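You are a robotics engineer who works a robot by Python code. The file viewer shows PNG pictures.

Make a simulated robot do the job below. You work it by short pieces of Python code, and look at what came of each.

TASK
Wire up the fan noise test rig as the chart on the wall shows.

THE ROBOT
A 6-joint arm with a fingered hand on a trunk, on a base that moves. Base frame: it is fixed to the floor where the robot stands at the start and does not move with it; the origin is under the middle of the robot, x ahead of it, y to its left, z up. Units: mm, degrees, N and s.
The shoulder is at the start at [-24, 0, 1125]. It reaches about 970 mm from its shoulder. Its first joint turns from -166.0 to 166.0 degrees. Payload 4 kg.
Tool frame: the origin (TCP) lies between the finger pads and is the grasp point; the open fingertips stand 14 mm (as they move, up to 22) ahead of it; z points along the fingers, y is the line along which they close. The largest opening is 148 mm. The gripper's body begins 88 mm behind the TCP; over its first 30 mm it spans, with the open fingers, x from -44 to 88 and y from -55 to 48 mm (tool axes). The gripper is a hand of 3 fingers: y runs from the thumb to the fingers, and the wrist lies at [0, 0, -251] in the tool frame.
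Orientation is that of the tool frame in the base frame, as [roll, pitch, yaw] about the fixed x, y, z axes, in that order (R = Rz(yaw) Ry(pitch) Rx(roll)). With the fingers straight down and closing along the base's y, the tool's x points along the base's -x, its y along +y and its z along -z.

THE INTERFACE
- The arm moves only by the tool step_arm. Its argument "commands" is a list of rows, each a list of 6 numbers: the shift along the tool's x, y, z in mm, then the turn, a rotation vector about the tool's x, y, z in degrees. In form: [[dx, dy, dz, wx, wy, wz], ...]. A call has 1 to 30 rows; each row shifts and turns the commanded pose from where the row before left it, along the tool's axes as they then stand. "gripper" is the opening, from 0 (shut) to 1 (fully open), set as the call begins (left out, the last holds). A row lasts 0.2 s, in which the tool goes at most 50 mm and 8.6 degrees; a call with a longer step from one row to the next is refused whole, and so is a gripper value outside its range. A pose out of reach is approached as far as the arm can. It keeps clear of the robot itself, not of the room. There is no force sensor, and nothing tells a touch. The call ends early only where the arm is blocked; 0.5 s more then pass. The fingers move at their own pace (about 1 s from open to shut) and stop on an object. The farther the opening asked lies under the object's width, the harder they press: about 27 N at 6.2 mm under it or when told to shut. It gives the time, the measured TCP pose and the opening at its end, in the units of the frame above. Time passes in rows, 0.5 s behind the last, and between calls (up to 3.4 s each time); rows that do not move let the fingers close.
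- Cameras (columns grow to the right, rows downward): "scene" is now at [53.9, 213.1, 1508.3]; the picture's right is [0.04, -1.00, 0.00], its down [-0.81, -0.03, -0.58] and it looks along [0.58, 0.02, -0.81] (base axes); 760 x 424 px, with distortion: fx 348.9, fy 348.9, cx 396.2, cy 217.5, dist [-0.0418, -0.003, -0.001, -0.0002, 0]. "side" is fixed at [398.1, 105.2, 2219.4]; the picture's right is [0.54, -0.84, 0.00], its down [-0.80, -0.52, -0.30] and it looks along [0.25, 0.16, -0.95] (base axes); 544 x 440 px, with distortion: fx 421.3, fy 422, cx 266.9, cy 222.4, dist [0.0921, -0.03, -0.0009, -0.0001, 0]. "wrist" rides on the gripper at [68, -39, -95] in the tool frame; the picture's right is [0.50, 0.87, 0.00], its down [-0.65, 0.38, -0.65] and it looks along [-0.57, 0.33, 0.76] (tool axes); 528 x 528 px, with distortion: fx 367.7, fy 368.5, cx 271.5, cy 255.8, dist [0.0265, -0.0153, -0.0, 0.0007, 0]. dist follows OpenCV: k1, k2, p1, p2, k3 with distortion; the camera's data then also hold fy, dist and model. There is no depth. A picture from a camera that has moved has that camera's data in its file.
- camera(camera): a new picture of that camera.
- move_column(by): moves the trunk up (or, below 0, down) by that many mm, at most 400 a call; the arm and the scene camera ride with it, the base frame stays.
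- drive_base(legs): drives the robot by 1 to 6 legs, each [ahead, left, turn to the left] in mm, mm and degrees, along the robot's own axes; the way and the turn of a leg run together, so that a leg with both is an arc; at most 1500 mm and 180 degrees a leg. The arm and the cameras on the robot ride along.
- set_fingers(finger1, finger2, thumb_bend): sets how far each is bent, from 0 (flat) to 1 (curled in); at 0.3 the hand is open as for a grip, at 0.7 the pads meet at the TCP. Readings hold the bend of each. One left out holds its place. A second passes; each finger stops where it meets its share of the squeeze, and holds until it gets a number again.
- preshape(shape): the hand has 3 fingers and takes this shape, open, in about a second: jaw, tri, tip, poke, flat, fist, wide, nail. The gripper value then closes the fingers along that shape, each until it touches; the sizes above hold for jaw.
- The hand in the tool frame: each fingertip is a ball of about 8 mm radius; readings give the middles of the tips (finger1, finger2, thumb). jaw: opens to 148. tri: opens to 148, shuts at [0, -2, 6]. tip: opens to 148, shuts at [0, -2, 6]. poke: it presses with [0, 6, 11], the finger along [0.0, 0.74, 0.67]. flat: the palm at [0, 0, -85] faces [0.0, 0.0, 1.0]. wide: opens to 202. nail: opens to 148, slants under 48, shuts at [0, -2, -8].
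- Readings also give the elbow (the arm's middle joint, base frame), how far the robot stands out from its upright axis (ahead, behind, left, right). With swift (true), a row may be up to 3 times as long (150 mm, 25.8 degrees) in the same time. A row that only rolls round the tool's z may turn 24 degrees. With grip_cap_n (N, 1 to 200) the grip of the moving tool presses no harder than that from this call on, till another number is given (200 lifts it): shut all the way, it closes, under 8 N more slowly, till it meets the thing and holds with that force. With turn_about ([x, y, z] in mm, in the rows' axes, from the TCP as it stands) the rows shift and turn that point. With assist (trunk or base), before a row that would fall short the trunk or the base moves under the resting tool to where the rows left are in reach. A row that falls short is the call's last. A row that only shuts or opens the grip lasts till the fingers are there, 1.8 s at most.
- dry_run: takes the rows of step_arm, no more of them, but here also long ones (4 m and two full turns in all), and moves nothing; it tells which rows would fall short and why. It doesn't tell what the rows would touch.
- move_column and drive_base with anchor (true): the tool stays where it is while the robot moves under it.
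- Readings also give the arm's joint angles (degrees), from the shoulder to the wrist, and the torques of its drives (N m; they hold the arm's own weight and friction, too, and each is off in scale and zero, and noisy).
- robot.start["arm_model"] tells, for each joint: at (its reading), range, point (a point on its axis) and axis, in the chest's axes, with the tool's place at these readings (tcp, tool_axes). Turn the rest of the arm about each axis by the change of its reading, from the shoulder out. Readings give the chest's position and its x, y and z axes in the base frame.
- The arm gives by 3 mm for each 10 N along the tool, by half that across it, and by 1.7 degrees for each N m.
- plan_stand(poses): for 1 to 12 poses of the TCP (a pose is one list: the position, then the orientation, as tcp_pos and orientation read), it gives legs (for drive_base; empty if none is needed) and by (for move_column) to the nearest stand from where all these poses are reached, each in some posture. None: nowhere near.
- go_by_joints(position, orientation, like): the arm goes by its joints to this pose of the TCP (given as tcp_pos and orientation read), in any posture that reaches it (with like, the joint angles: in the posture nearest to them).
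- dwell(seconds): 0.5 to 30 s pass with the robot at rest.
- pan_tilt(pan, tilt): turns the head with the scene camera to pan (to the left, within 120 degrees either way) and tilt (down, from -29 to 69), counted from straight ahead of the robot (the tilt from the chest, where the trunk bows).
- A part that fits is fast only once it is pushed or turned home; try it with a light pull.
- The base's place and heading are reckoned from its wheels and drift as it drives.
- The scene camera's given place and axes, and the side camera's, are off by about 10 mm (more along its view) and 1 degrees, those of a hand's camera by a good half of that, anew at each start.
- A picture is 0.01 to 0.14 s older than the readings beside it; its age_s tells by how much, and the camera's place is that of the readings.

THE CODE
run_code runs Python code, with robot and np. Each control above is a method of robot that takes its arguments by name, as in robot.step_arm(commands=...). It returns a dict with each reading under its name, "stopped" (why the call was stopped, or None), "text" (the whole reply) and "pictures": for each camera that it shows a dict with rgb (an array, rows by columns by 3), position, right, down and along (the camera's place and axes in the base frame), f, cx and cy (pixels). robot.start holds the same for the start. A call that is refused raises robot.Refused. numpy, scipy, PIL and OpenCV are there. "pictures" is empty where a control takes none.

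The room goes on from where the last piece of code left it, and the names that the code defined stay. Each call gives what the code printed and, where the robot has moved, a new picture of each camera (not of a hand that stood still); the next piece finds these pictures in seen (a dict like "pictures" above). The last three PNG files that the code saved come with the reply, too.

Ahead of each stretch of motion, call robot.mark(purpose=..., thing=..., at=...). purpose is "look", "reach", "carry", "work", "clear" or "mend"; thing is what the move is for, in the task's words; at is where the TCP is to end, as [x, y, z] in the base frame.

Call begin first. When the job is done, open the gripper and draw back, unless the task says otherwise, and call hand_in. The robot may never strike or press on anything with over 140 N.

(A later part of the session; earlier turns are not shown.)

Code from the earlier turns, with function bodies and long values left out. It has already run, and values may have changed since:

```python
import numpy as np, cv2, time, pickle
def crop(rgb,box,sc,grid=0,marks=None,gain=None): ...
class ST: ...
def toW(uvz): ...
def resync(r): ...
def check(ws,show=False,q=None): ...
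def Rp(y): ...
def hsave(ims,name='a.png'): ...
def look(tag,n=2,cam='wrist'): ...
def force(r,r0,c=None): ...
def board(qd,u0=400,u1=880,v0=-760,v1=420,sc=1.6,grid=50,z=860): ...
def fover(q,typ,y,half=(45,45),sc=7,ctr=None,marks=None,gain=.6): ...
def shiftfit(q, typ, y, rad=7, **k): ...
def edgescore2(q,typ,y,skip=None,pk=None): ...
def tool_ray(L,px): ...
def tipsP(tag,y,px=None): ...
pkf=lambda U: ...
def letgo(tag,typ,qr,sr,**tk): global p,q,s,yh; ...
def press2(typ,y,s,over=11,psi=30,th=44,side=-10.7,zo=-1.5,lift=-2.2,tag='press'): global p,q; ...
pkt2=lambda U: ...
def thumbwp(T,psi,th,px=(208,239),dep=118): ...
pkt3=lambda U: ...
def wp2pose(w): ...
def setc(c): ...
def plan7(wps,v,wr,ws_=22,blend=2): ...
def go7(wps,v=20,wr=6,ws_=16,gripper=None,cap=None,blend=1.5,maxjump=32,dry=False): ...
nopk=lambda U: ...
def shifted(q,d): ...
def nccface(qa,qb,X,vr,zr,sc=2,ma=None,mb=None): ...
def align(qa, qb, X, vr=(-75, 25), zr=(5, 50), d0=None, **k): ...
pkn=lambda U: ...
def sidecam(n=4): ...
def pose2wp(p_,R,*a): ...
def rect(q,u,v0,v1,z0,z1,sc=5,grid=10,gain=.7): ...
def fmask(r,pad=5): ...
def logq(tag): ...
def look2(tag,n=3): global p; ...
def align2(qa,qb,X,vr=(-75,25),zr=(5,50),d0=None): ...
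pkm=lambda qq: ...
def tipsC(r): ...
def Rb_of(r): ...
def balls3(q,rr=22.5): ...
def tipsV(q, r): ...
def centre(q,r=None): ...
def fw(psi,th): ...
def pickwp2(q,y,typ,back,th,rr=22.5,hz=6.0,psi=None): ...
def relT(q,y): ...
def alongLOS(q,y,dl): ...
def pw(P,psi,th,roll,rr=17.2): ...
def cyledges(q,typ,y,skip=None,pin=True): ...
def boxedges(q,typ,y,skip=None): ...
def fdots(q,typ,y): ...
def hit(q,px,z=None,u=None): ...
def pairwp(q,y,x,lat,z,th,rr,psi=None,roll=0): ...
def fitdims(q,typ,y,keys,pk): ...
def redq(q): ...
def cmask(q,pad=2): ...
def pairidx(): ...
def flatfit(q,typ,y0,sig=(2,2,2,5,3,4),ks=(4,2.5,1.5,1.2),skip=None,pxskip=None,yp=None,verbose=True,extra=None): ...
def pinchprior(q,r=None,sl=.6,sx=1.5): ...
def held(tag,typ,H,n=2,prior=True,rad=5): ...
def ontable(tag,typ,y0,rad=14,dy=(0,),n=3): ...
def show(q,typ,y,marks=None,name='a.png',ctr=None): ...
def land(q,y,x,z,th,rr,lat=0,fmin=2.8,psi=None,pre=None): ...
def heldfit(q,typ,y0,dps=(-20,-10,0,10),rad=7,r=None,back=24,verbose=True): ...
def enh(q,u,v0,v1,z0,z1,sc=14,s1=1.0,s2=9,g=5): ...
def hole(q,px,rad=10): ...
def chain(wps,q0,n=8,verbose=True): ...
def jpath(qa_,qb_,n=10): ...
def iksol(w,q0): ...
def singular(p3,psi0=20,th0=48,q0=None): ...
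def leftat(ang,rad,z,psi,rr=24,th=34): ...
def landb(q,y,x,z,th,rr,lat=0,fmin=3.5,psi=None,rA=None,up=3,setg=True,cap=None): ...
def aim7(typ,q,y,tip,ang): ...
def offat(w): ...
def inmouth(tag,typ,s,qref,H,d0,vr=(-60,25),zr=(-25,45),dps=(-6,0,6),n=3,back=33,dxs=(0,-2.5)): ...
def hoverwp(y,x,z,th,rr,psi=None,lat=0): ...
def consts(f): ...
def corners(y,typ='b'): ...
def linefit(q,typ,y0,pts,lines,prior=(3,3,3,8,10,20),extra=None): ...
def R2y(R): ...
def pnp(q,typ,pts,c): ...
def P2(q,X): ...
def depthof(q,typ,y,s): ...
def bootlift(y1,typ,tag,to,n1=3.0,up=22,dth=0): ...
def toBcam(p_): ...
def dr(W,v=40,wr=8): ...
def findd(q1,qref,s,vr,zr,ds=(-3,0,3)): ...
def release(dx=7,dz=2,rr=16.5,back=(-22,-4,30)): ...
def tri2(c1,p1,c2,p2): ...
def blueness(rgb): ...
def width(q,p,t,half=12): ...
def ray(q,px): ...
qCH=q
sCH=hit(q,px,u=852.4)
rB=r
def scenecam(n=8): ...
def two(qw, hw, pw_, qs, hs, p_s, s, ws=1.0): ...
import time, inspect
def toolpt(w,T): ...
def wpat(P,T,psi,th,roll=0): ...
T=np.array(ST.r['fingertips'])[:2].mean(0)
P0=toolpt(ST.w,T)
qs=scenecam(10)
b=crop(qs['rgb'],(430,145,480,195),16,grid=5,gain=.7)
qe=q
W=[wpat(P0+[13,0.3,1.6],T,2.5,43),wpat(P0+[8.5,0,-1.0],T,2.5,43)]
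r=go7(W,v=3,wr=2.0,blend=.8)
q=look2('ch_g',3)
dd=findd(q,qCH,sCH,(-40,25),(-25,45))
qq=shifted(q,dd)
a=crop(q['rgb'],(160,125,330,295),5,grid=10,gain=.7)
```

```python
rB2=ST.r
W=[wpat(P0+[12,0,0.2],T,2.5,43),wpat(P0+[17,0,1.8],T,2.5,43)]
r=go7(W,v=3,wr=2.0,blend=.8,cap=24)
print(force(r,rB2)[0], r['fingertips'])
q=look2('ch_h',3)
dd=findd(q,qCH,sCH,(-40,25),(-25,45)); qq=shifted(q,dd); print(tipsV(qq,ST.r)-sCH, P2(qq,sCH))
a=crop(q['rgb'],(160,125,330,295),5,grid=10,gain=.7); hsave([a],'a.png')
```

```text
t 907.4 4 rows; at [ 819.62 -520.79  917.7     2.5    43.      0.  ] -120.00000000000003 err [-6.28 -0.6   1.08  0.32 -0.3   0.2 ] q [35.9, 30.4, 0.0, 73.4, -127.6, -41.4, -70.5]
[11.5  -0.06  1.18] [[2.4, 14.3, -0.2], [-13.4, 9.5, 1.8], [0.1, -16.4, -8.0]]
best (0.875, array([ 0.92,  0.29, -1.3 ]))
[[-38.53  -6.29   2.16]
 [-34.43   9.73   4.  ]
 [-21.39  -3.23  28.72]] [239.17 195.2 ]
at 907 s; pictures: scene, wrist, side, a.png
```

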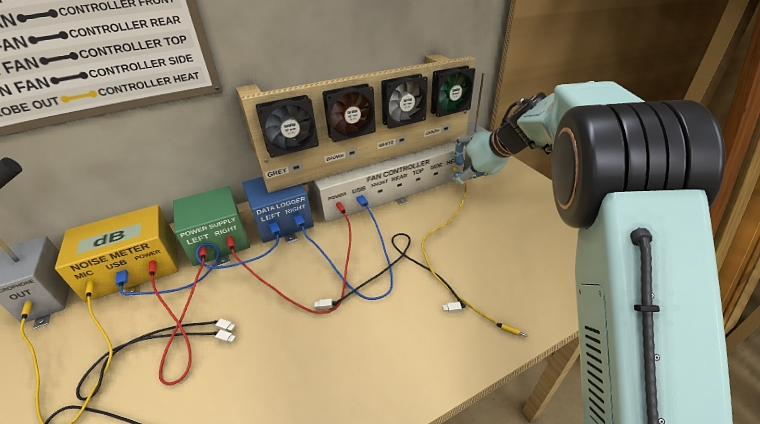

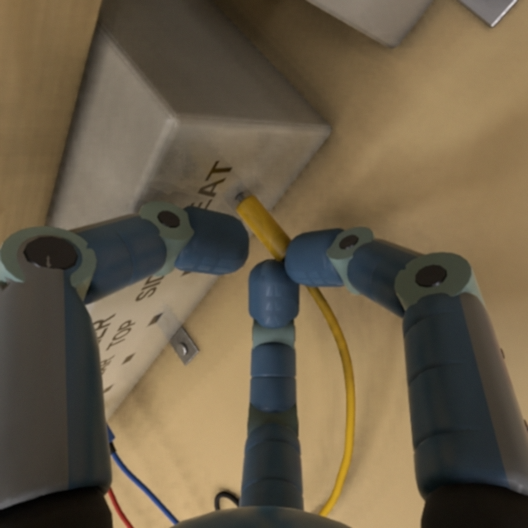

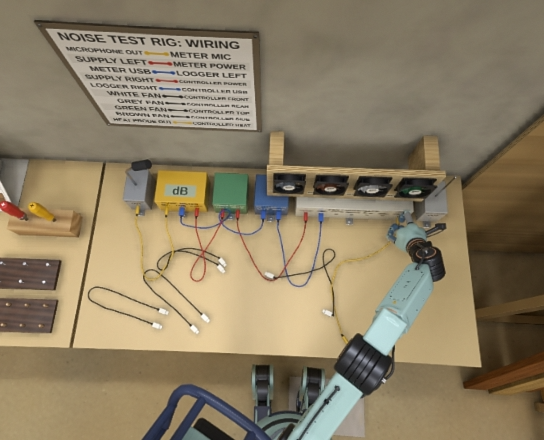

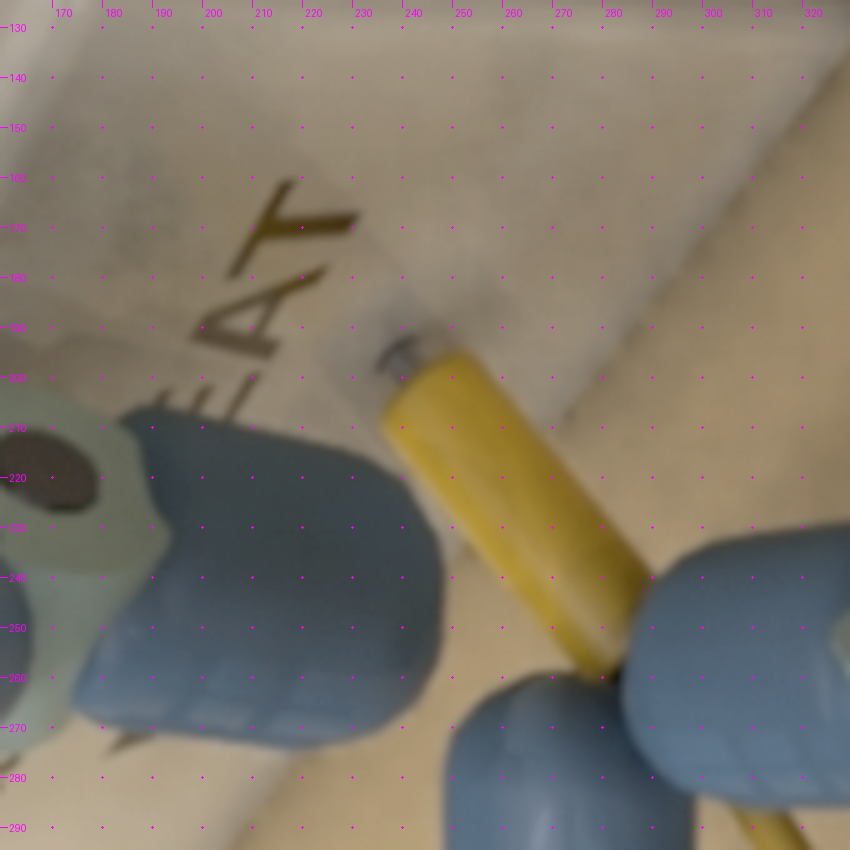

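```python
def seatfit(q,typ,s,g0=2,verbose=True):
    # plug whose axis passes through the hole: gap, yaw, pitch (+small lateral play)
    qq=redq(q) if typ=='r' else q; pk=cmask(q) if typ!='b' else pkm(q); out=[]
    for g in np.arange(-0.5,7,0.5):
        for yw in np.arange(-9,9.1,1.5):
            for pt in np.arange(-12,12.1,2):
                y=np.r_[0,0,0,yw,pt,0]; y[:3]=s-g*Rp(y)[:,0]
                out.append((edgescore2(qq,typ,y,None,pk),g,yw,pt))
    out.sort(reverse=True); print(np.round(out[:6],1)); _,g,yw,pt=out[0]; y=np.r_[0,0,0,yw,pt,0]; y[:3]=s-g*Rp(y)[:,0]; return y
t0=time.time()
hp=np.array([239.6,196.0]); s2=hit(qq,hp,u=sCH[0]); print(s2-sCH)
y=seatfit(qq,'y',s2); print(time.time()-t0, y)
hsave([fover(qq,'y',y,half=(50,50),sc=8)],'a.png')
```

```text
[ 0.    0.58 -0.7 ]
[[ 30.6   6.    7.5 -12. ]
 [ 30.4   5.5   6.  -10. ]
 [ 30.3   6.5   7.5 -12. ]
 [ 30.3   5.5   7.5 -12. ]
 [ 30.2   6.    6.  -10. ]
 [ 30.1   5.    4.5  -8. ]]
21.971025228500366 [ 846.58 -516.72  894.8     7.5   -12.      0.  ]
at 907 s; pictures: a.png
```

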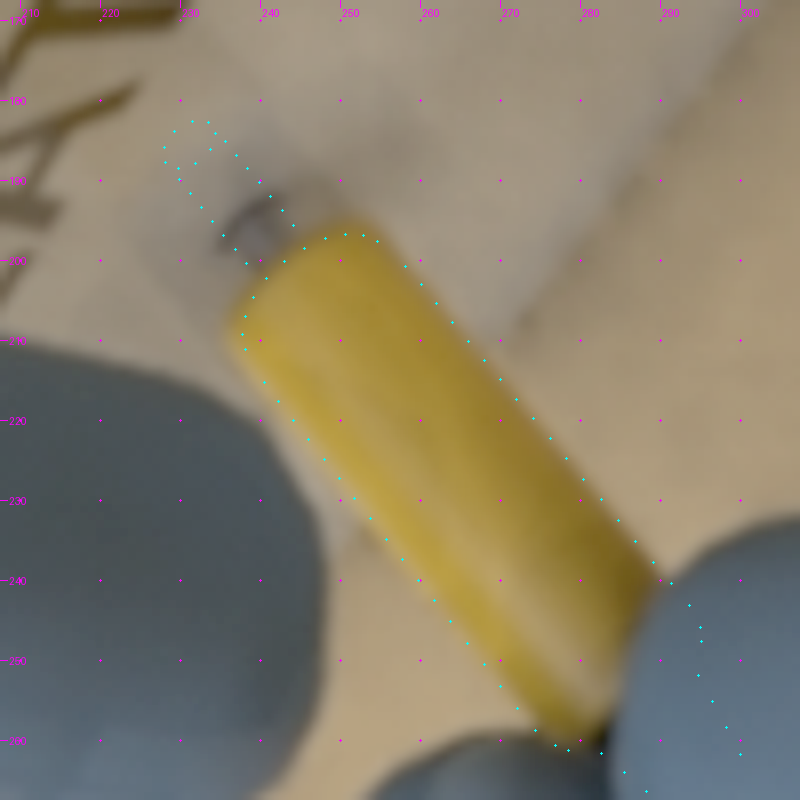

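```python
robot.mark(purpose="mend", thing=ST.thing, at=list(np.round(toW(wpat(P0+[9,0,1.5],T,2.5,43)[:3]),0)))
r=go7([wpat(P0+[10,0,1.5],T,2.5,43)],v=3.5,cap=14)
print(force(r,rB)[0], r['fingertips'], r['bend'])
r=robot.set_fingers(finger1=.64,finger2=.64); ST.r=r; print(force(r,rB)[0], r['fingertips'], r['bend']); rB3=r
q=look2('ch_i',3)
dd=findd(q,qCH,sCH,(-40,25),(-25,45)); qq=shifted(q,dd); print(tipsV(qq,ST.r)-sCH, P2(qq,sCH))
a=crop(q['rgb'],(160,125,350,315),5,grid=10,gain=.7); hsave([a],'a.png')
```

```text
t 908.4 4 rows; at [ 812.62 -520.79  917.4     2.5    43.      0.  ] -120.00000000000003 err [-1.53 -0.19  0.54  0.22  0.1   0.1 ] q [36.1, 29.7, 0.0, 74.8, -126.4, -40.8, -71.8]
[ 1.77  2.51 -4.04] [[2.9, 14.0, 0.0], [-13.1, 7.2, 2.2], [0.1, -16.4, -8.0]] [0.71, 0.68, 0.58]
[ 2.36  0.22 -1.6 ] [[12.8, 9.6, 3.4], [-15.2, 9.1, 2.1], [0.1, -16.4, -8.0]] [0.67, 0.67, 0.58]
best (0.878, array([ 0.56,  2.13, -0.89]))
[[-35.47 -16.44   2.06]
 [-37.27  11.5    3.4 ]
 [-24.82  -3.28  28.16]] [234.36 190.36]
at 910 s; pictures: scene, wrist, side, a.png
```

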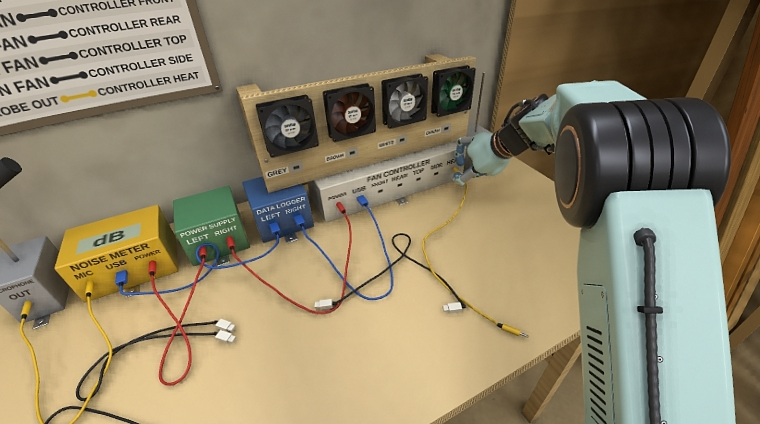

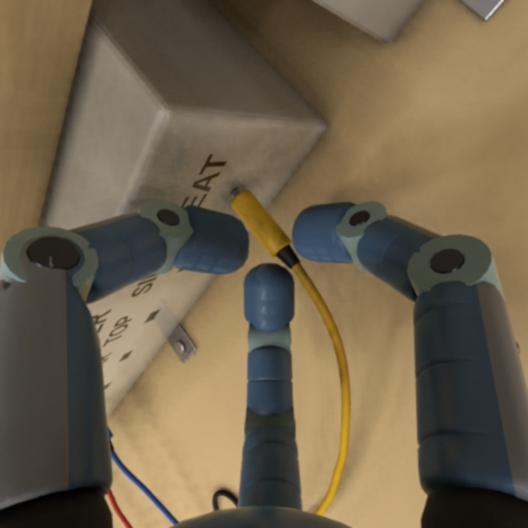

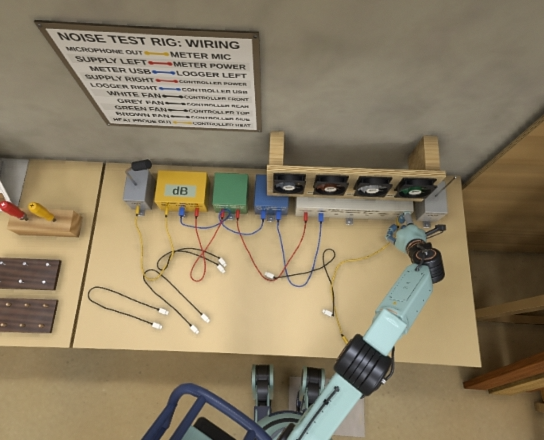

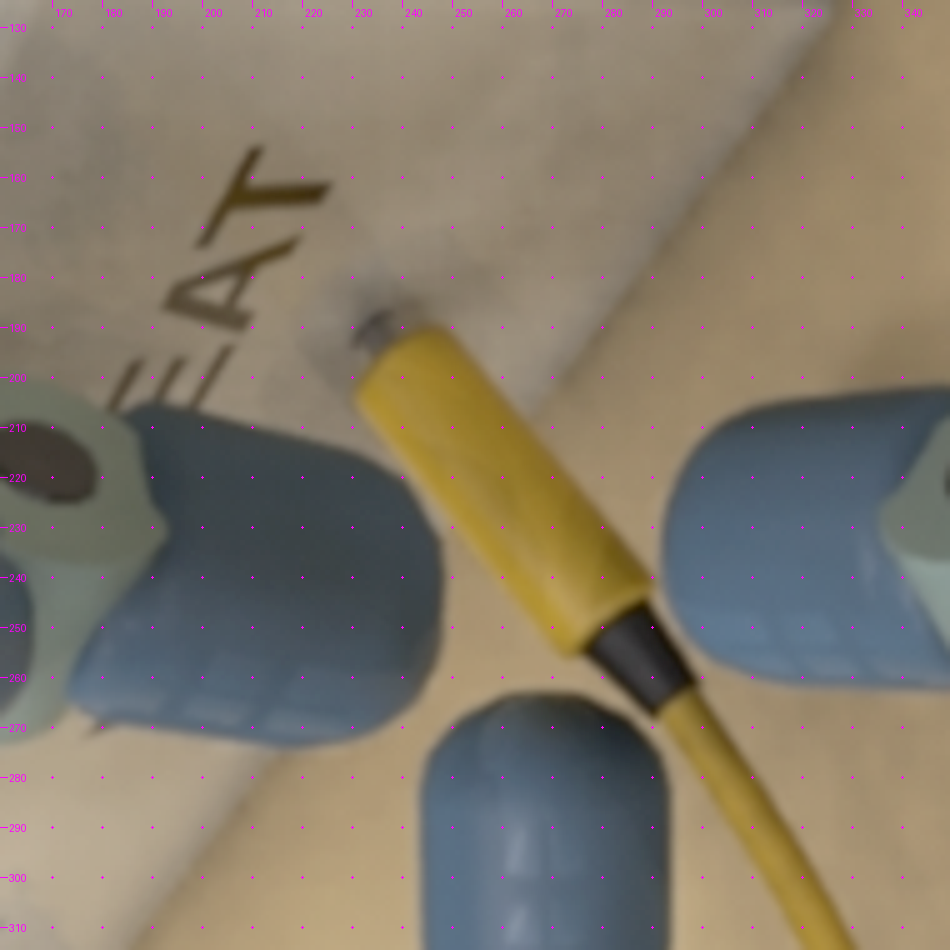

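```python
pk=cmask(qq); y0=np.r_[sCH+[-4,0,0],0,0,0]
y=shiftfit(qq,'y',y0,rad=6,sig=(2,2,2,3,3,1),ks=(3,2,1.5,1.2),pxskip=pk); print(y, y[:3]-sCH); relT(qq,y); depthof(qq,'y',y,sCH)
hsave([fover(qq,'y',y,half=(56,56),sc=8,marks=[P2(qq,sCH)])],'a.png')
```

```text
flat [ 847.68 -517.12  895.1     0.62   -2.32   -0.  ] +- [0.38 0.45 0.64 1.37 1.96 1.  ] n 69 med 0.12
[ 847.68 -517.12  895.1     0.62   -2.32   -0.  ] [-4.72 -0.59  0.85]
tips in plug frame [[-30.9, -15.5, -0.0], [-32.5, 12.4, 1.2], [-21.2, -2.5, 26.5]]
gap to face 4.34  (dv 0.00 dz 0.00; LOS shift 1.1)
at 910 s; pictures: a.png
```

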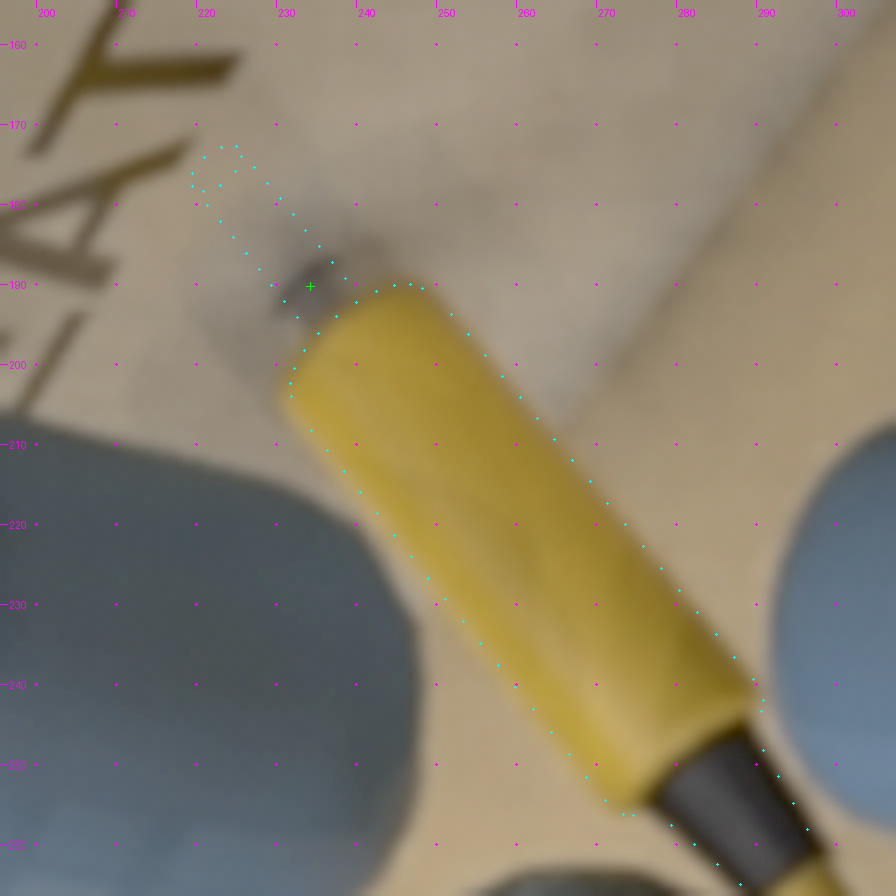

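```python
r=go7([ST.w+[-4,0.8,-0.8,0,0,0],ST.w+[-6.5,1.3,-3.0,0,0,0]],v=3.5,cap=20,blend=.8); rB3=r
r=robot.set_fingers(finger1=.82,finger2=.82); ST.r=r; print(force(r,rB3)[0], r['fingertips'], r['bend'])
q=look2('ch_j',3)
dd=findd(q,qCH,sCH,(-40,25),(-25,45)); qq=shifted(q,dd); print(tipsV(qq,ST.r)-sCH, P2(qq,sCH))
a=crop(q['rgb'],(160,125,350,315),5,grid=10,gain=.7); hsave([a],'a.png')
```

```text
t 910.8 4 rows; at [ 806.12 -519.49  914.4     2.5    43.      0.  ] -120.00000000000003 err [-1.79 -0.13 -1.25  0.12  0.    0.1 ] q [36.3, 29.0, 0.0, 77.0, -125.0, -40.2, -73.6]
[ 2.66 -0.65  2.71] [[8.1, 1.5, -0.2], [-8.4, 3.2, 1.9], [0.1, -16.4, -8.0]] [0.72, 0.71, 0.99]
best (0.909, array([ 0.02,  1.19, -0.9 ]))
[[-38.67  -9.97   5.7 ]
 [-39.24   6.53   3.03]
 [-31.27  -1.65  23.63]] [219.64 176.81]
at 912 s; pictures: scene, wrist, side, a.png
```

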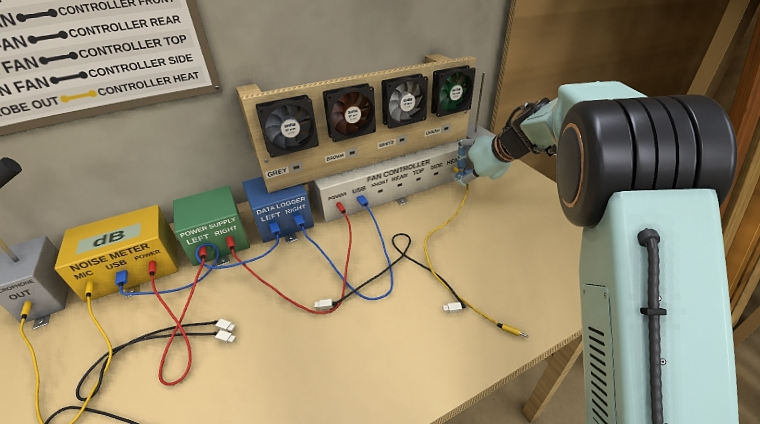

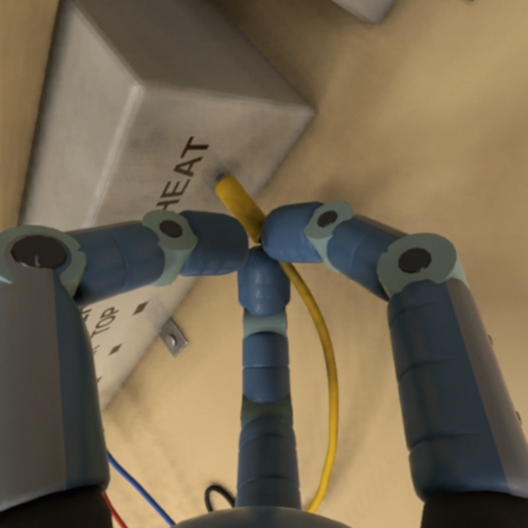

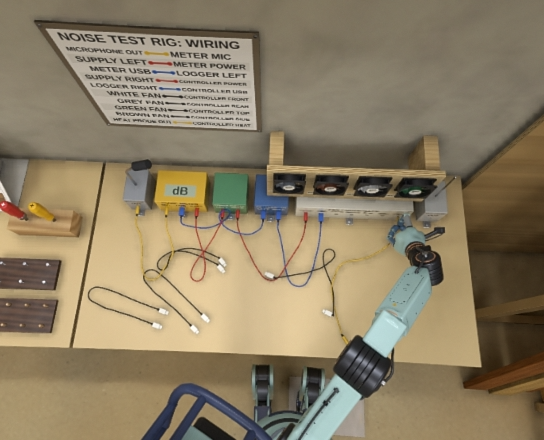

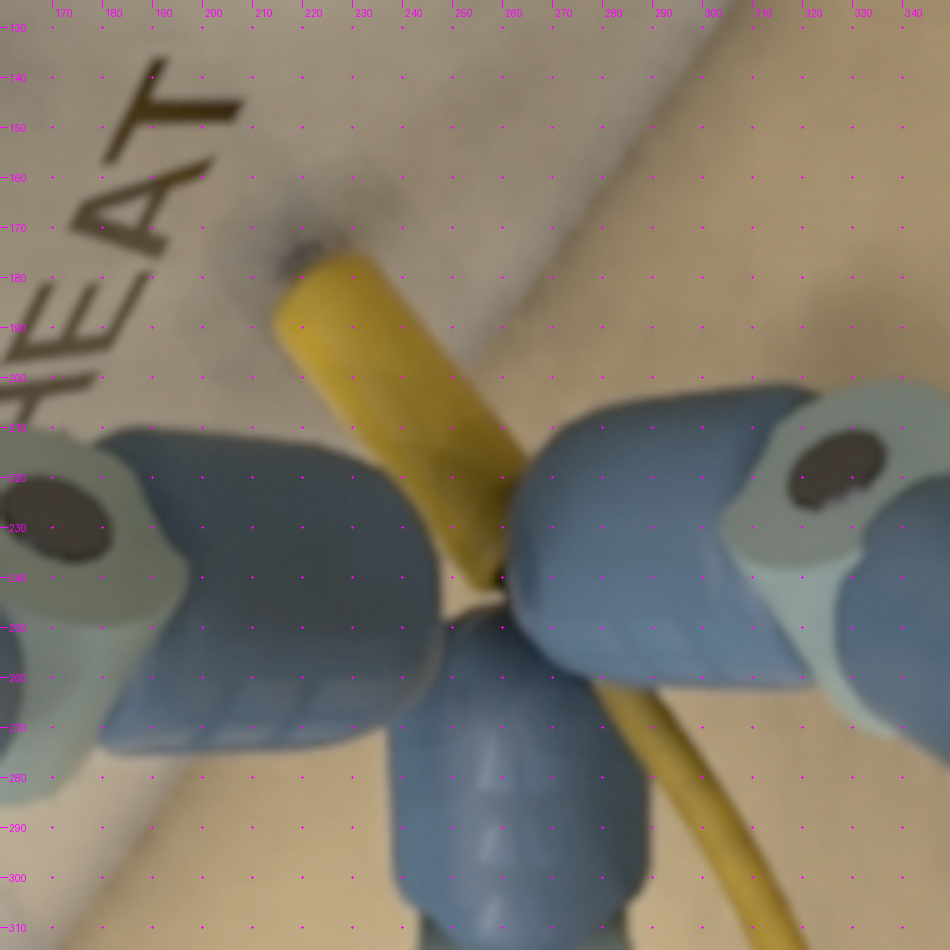

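```python
robot.mark(purpose="work", thing=ST.thing, at=list(np.round(toW(ST.w[:3]+[12,1,1.5]),0)))
w0=ST.w.copy()
r=go7([w0+[4,0.8,-0.3,0,0,0],w0+[12,1.0,1.5,0,0,0]],v=3,blend=.8); print(force(r,rB3)[0], r['fingertips'], r['bend'])
q=look2('ch_k',3)
dd=findd(q,qCH,sCH,(-40,25),(-25,45)); qq=shifted(q,dd); print(tipsV(qq,ST.r)-sCH, P2(qq,sCH))
a=crop(q['rgb'],(160,125,350,315),5,grid=10,gain=.7); hsave([a],'a.png')
```

```text
t 913.4 6 rows; at [ 818.12 -518.49  915.9     2.5    43.      0.  ] -120.00000000000003 err [-4.89 -0.73  0.28  0.22 -0.3   0.2 ] q [35.6, 30.0, 0.0, 74.4, -127.1, -40.6, -70.9]
[12.14 -0.16  2.82] [[6.9, 6.4, 1.4], [-8.3, 5.1, 1.7], [0.1, -16.4, -8.0]] [0.71, 0.71, 0.99]
best (0.802, array([-1.6 ,  1.3 , -2.86]))
[[-32.26  -8.     3.98]
 [-31.82   7.23   4.7 ]
 [-22.21  -0.8   26.38]] [237.24 190.92]
at 913 s; pictures: scene, wrist, side, a.png
```

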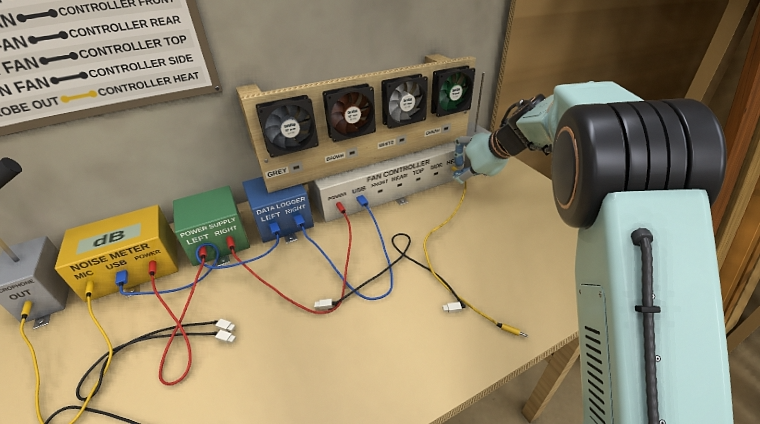

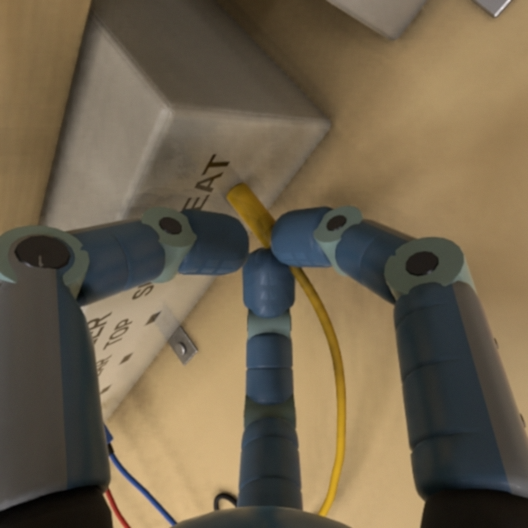

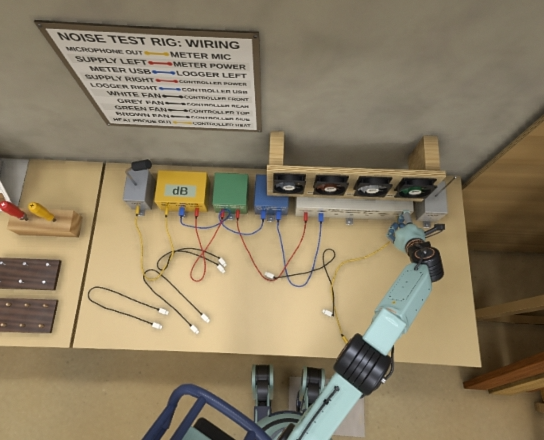

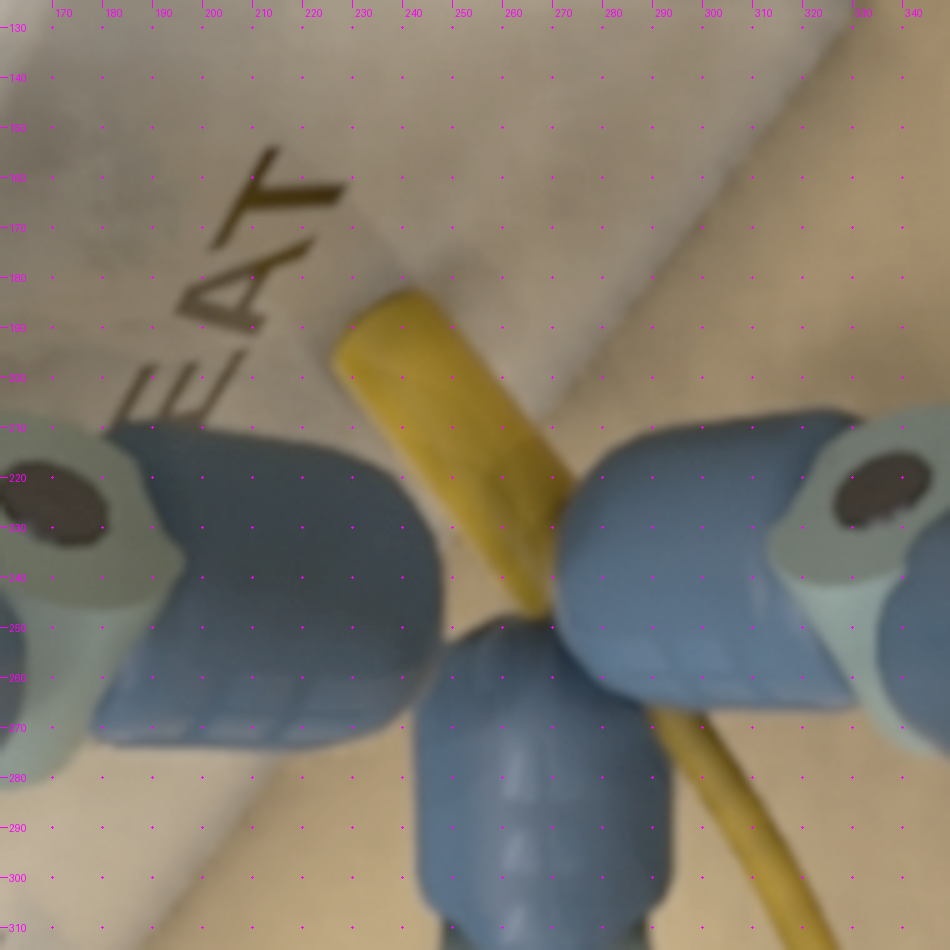

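```python
pk=cmask(qq); y0=np.r_[sCH+[0,0,0],0,0,0]
y=shiftfit(qq,'y',y0,rad=6,sig=(2,2,2,3,3,1),ks=(3,2,1.5,1.2),pxskip=pk); print(y, y[:3]-sCH); relT(qq,y); depthof(qq,'y',y,sCH)
hsave([fover(qq,'y',y,half=(56,56),sc=8,marks=[P2(qq,sCH)])],'a.png')
qd=sidecam(); board(qd,400,880,-760,0,2.0,50).save('b.png')
```

```text
flat [ 852.66 -517.22  895.67   -0.8    -1.54   -0.  ] +- [0.55 0.66 0.96 1.62 2.21 1.  ] n 44 med 0.06
[ 852.66 -517.22  895.67   -0.8    -1.54   -0.  ] [ 0.26 -0.69  1.43]
tips in plug frame [[-32.5, -7.8, 1.7], [-32.3, 7.5, 2.4], [-23.1, -0.4, 24.3]]
gap to face -0.86  (dv 0.20 dz 0.14; LOS shift 1.7)
at 913 s; pictures: a.png, b.png
```

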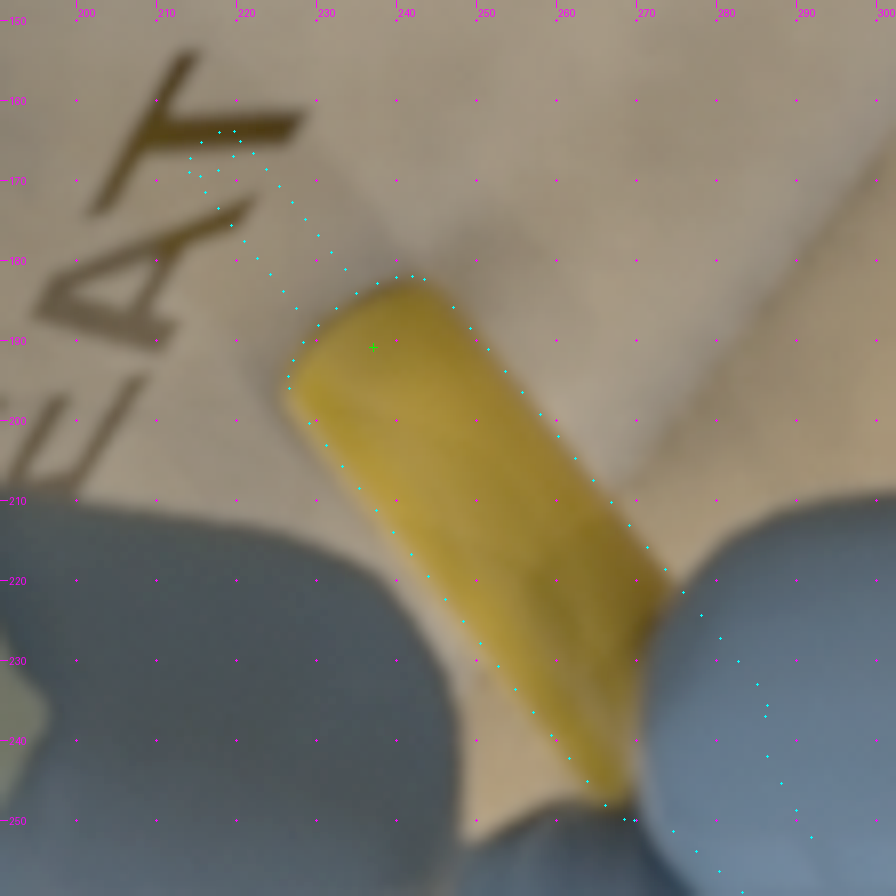

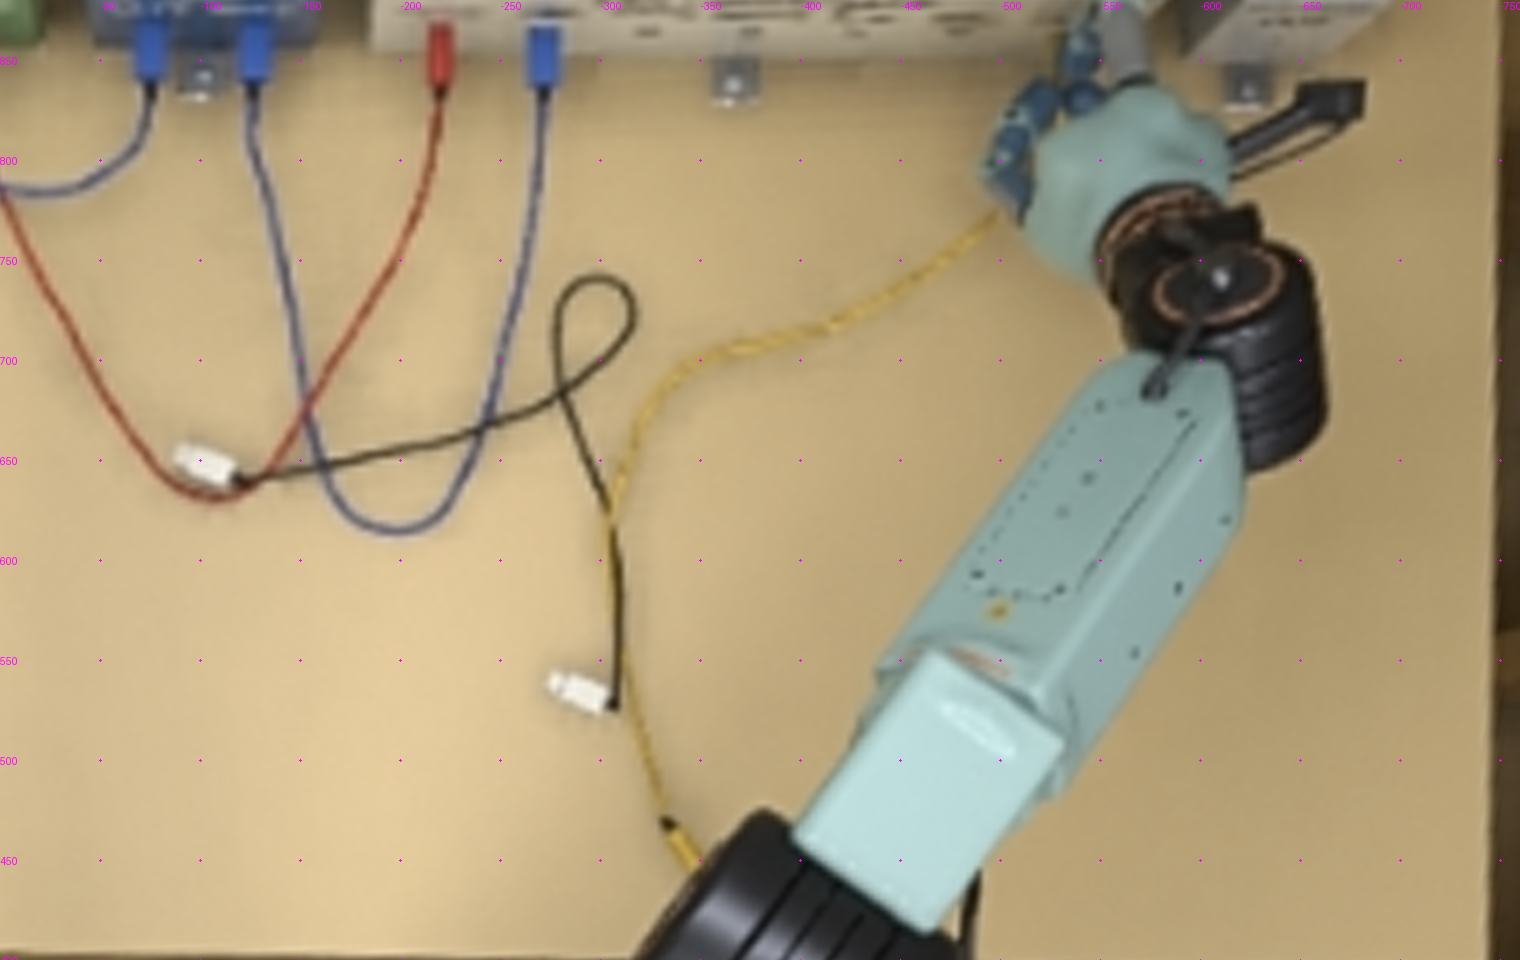

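```python
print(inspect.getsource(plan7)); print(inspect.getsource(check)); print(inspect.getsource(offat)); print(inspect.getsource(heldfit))
board(qd,410,600,-420,-230,6,10).save('b.png')
qs=scenecam(6); hsave([crop(qs['rgb'],(430,280,550,360),8,grid=10,gain=.9)],'a.png')
for P_ in ([700,-470,1010],[650,-440,1020],[740,-500,990]):
    print(singular(np.array(P_,float),0,48,q0=[30,3,0,114,-87,2,-90]))
```

```text
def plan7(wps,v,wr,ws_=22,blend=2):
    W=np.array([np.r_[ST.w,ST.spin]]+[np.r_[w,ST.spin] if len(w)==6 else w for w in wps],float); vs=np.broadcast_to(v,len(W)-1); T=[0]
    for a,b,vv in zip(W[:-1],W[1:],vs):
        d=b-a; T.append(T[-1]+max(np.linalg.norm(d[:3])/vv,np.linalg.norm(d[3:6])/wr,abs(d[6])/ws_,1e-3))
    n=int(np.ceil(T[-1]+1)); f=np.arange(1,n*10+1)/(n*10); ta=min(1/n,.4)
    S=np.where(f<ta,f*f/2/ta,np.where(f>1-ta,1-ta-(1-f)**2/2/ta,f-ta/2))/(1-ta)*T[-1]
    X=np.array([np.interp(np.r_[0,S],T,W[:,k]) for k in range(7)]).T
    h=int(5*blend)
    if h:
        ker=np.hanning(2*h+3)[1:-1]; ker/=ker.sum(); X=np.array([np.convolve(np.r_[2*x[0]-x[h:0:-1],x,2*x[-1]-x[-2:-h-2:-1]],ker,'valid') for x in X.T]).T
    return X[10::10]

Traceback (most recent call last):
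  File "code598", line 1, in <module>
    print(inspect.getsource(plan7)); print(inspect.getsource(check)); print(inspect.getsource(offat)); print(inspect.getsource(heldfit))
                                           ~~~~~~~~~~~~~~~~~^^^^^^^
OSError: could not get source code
at 913 s; pictures: none, as the robot has not moved
```

```python
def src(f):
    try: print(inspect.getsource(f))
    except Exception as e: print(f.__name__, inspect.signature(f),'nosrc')
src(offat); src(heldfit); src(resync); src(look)
board(qd,410,600,-420,-230,5,10).save('b.png')
qs=scenecam(6); hsave([crop(qs['rgb'],(430,280,550,360),8,grid=10,gain=.9)],'a.png')
for P_ in ([700,-470,1010],[650,-440,1020],[740,-500,990]):
    print(singular(np.array(P_,float),0,48,q0=[30,3,0,114,-87,2,-90]))
```

```text
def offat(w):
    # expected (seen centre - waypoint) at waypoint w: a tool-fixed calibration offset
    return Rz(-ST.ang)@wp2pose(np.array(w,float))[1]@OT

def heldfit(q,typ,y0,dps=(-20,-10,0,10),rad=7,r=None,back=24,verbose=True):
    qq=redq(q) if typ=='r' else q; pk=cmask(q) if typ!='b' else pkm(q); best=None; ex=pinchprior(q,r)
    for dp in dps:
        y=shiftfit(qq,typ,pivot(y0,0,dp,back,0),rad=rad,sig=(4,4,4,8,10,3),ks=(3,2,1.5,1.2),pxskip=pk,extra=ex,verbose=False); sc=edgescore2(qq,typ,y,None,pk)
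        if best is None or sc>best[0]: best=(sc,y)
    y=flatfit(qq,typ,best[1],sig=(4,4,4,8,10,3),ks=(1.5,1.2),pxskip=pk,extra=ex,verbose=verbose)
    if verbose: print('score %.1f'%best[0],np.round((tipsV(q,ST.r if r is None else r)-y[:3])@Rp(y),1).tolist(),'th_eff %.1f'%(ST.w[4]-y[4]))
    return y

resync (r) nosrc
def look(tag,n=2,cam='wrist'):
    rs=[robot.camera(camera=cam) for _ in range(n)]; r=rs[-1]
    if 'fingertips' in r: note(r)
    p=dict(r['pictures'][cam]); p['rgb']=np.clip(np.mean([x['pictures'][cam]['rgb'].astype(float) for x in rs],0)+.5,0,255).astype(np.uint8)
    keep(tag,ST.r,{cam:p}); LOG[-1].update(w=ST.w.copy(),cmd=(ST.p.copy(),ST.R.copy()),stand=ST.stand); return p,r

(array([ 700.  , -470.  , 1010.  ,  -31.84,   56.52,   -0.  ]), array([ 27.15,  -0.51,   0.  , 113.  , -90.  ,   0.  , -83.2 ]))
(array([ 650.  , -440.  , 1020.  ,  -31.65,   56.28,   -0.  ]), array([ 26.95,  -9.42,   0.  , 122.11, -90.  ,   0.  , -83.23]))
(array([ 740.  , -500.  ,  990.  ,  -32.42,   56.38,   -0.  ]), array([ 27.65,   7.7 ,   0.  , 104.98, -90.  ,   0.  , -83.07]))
at 913 s; pictures: b.png, a.png
```

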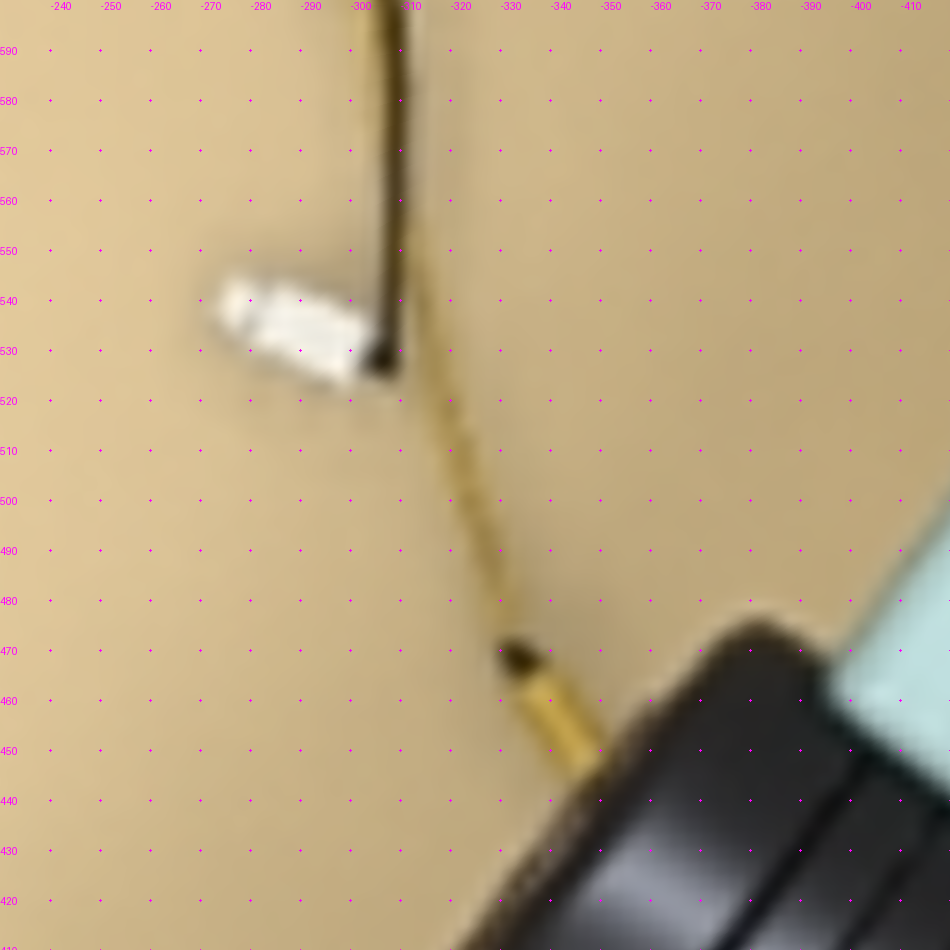

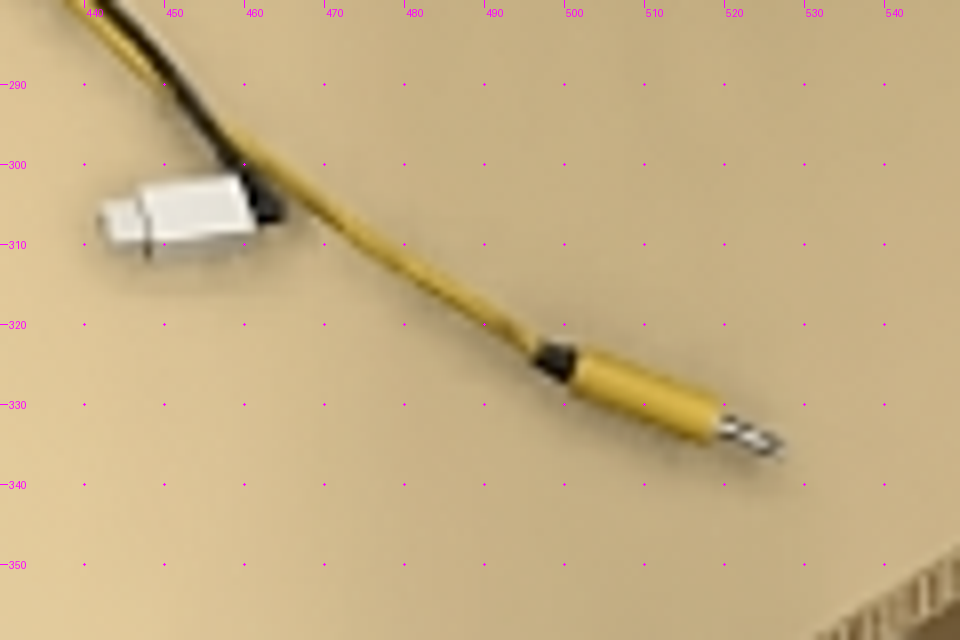

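```python
qsb=toBcam(qs); a_=hit(qsb,(501,326),z=862.3); b_=hit(qsb,(518.7,332.6),z=862.3); print(a_,b_,np.degrees(np.arctan2(*(b_-a_)[[1,0]])),np.linalg.norm(b_-a_))
rB=rB3
r=release(dx=8,dz=1.5)
q=look2('ch_l',3)
dd=findd(q,qCH,sCH,(-40,25),(-25,45)); qq=shifted(q,dd); pk=cmask(qq)
y=shiftfit(qq,'y',np.r_[sCH,0,0,0],rad=6,sig=(2,2,2,3,3,1),ks=(3,2,1.5,1.2),pxskip=pk); depthof(qq,'y',y,sCH)
hsave([fover(qq,'y',y,half=(56,56),sc=8,marks=[P2(qq,sCH)])],'a.png')
yaw=-141; yY=np.r_[np.array([464.5,-336.5])+28.8*np.array([np.cos(np.radians(yaw)),np.sin(np.radians(yaw))]),ST.zt+4.7,yaw,0,0]
hv=hoverwp(yY,-(28.8+7),22,34,16.5); print(hv)
S,_=singular(np.array([700,-470,1010.]),0,48,q0=[30,3,0,114,-87,2,-90]); dS=np.array([22,-8,0,15,0,0])
W=[S+dS*1.6+[0,0,-10,0,-2,0],S+dS,S-dS,np.r_[560,-385,990,-90,45,0],hv+[0,0,45,6,1,0],hv]
dr(W,32,9); go7(W,v=32,wr=9,dry=True)
```

```text
[ 458.79 -322.62  862.3 ] [ 435.72 -338.63  862.3 ] -145.23755366349562 28.07769459802427
t 914.6 4 rows; at [ 810.12 -518.49  914.4     2.5    43.      0.  ] -120.00000000000003 err [-0.95 -0.42  0.24  0.02  0.1   0.2 ] q [36.0, 29.4, 0.0, 76.0, -125.5, -40.2, -72.8]
[-2.11 -0.63  1.44]
t 915.2 [ -9.91  17.04 -10.9   20.34   1.42 -11.4   -8.96 -14.92  -7.5 ]
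t 917.1 7 rows; at [ 788.12 -522.49  944.4     2.5    43.      0.  ] -120.00000000000003 err [-2.47  0.02  0.05  0.12  0.    0.2 ] q [38.2, 25.4, 0.0, 78.4, -126.2, -42.9, -72.6]
best (0.886, array([-0.47,  0.31, -0.64]))
flat [ 851.1  -518.1   896.99    0.92   -3.92   -0.  ] +- [0.7  0.55 0.96 1.19 1.97 1.  ] n 61 med 0.10
gap to face -0.28  (dv 0.01 dz 0.01; LOS shift 3.5)
[ 468.66 -333.35  894.47 -141.     34.      0.  ]
20 [ 0.  11.5] q1 min 3.0 every row is in reach

dry 20 0.0 11.5 [[38, 22, 83, -122, -40, -75], [38, 10, 100, -103, -30, -88], [32, 2, 111, -90, -12, -90], [23, -2, 114, -82, 11, -84], [14, -4, 115, -70, 33, -82], [7, -4, 114, -59, 52, -77], [3, -4, 113, -49, 66, -68], [3, -2, 111, -40, 74, -58], [5, -1, 112, -31, 78, -48], [7, 2, 115, -25, 76, -39]] [  8.   4.   0. 115. -24.  74. -37.]
at 917 s; pictures: scene, wrist, side, a.png
```

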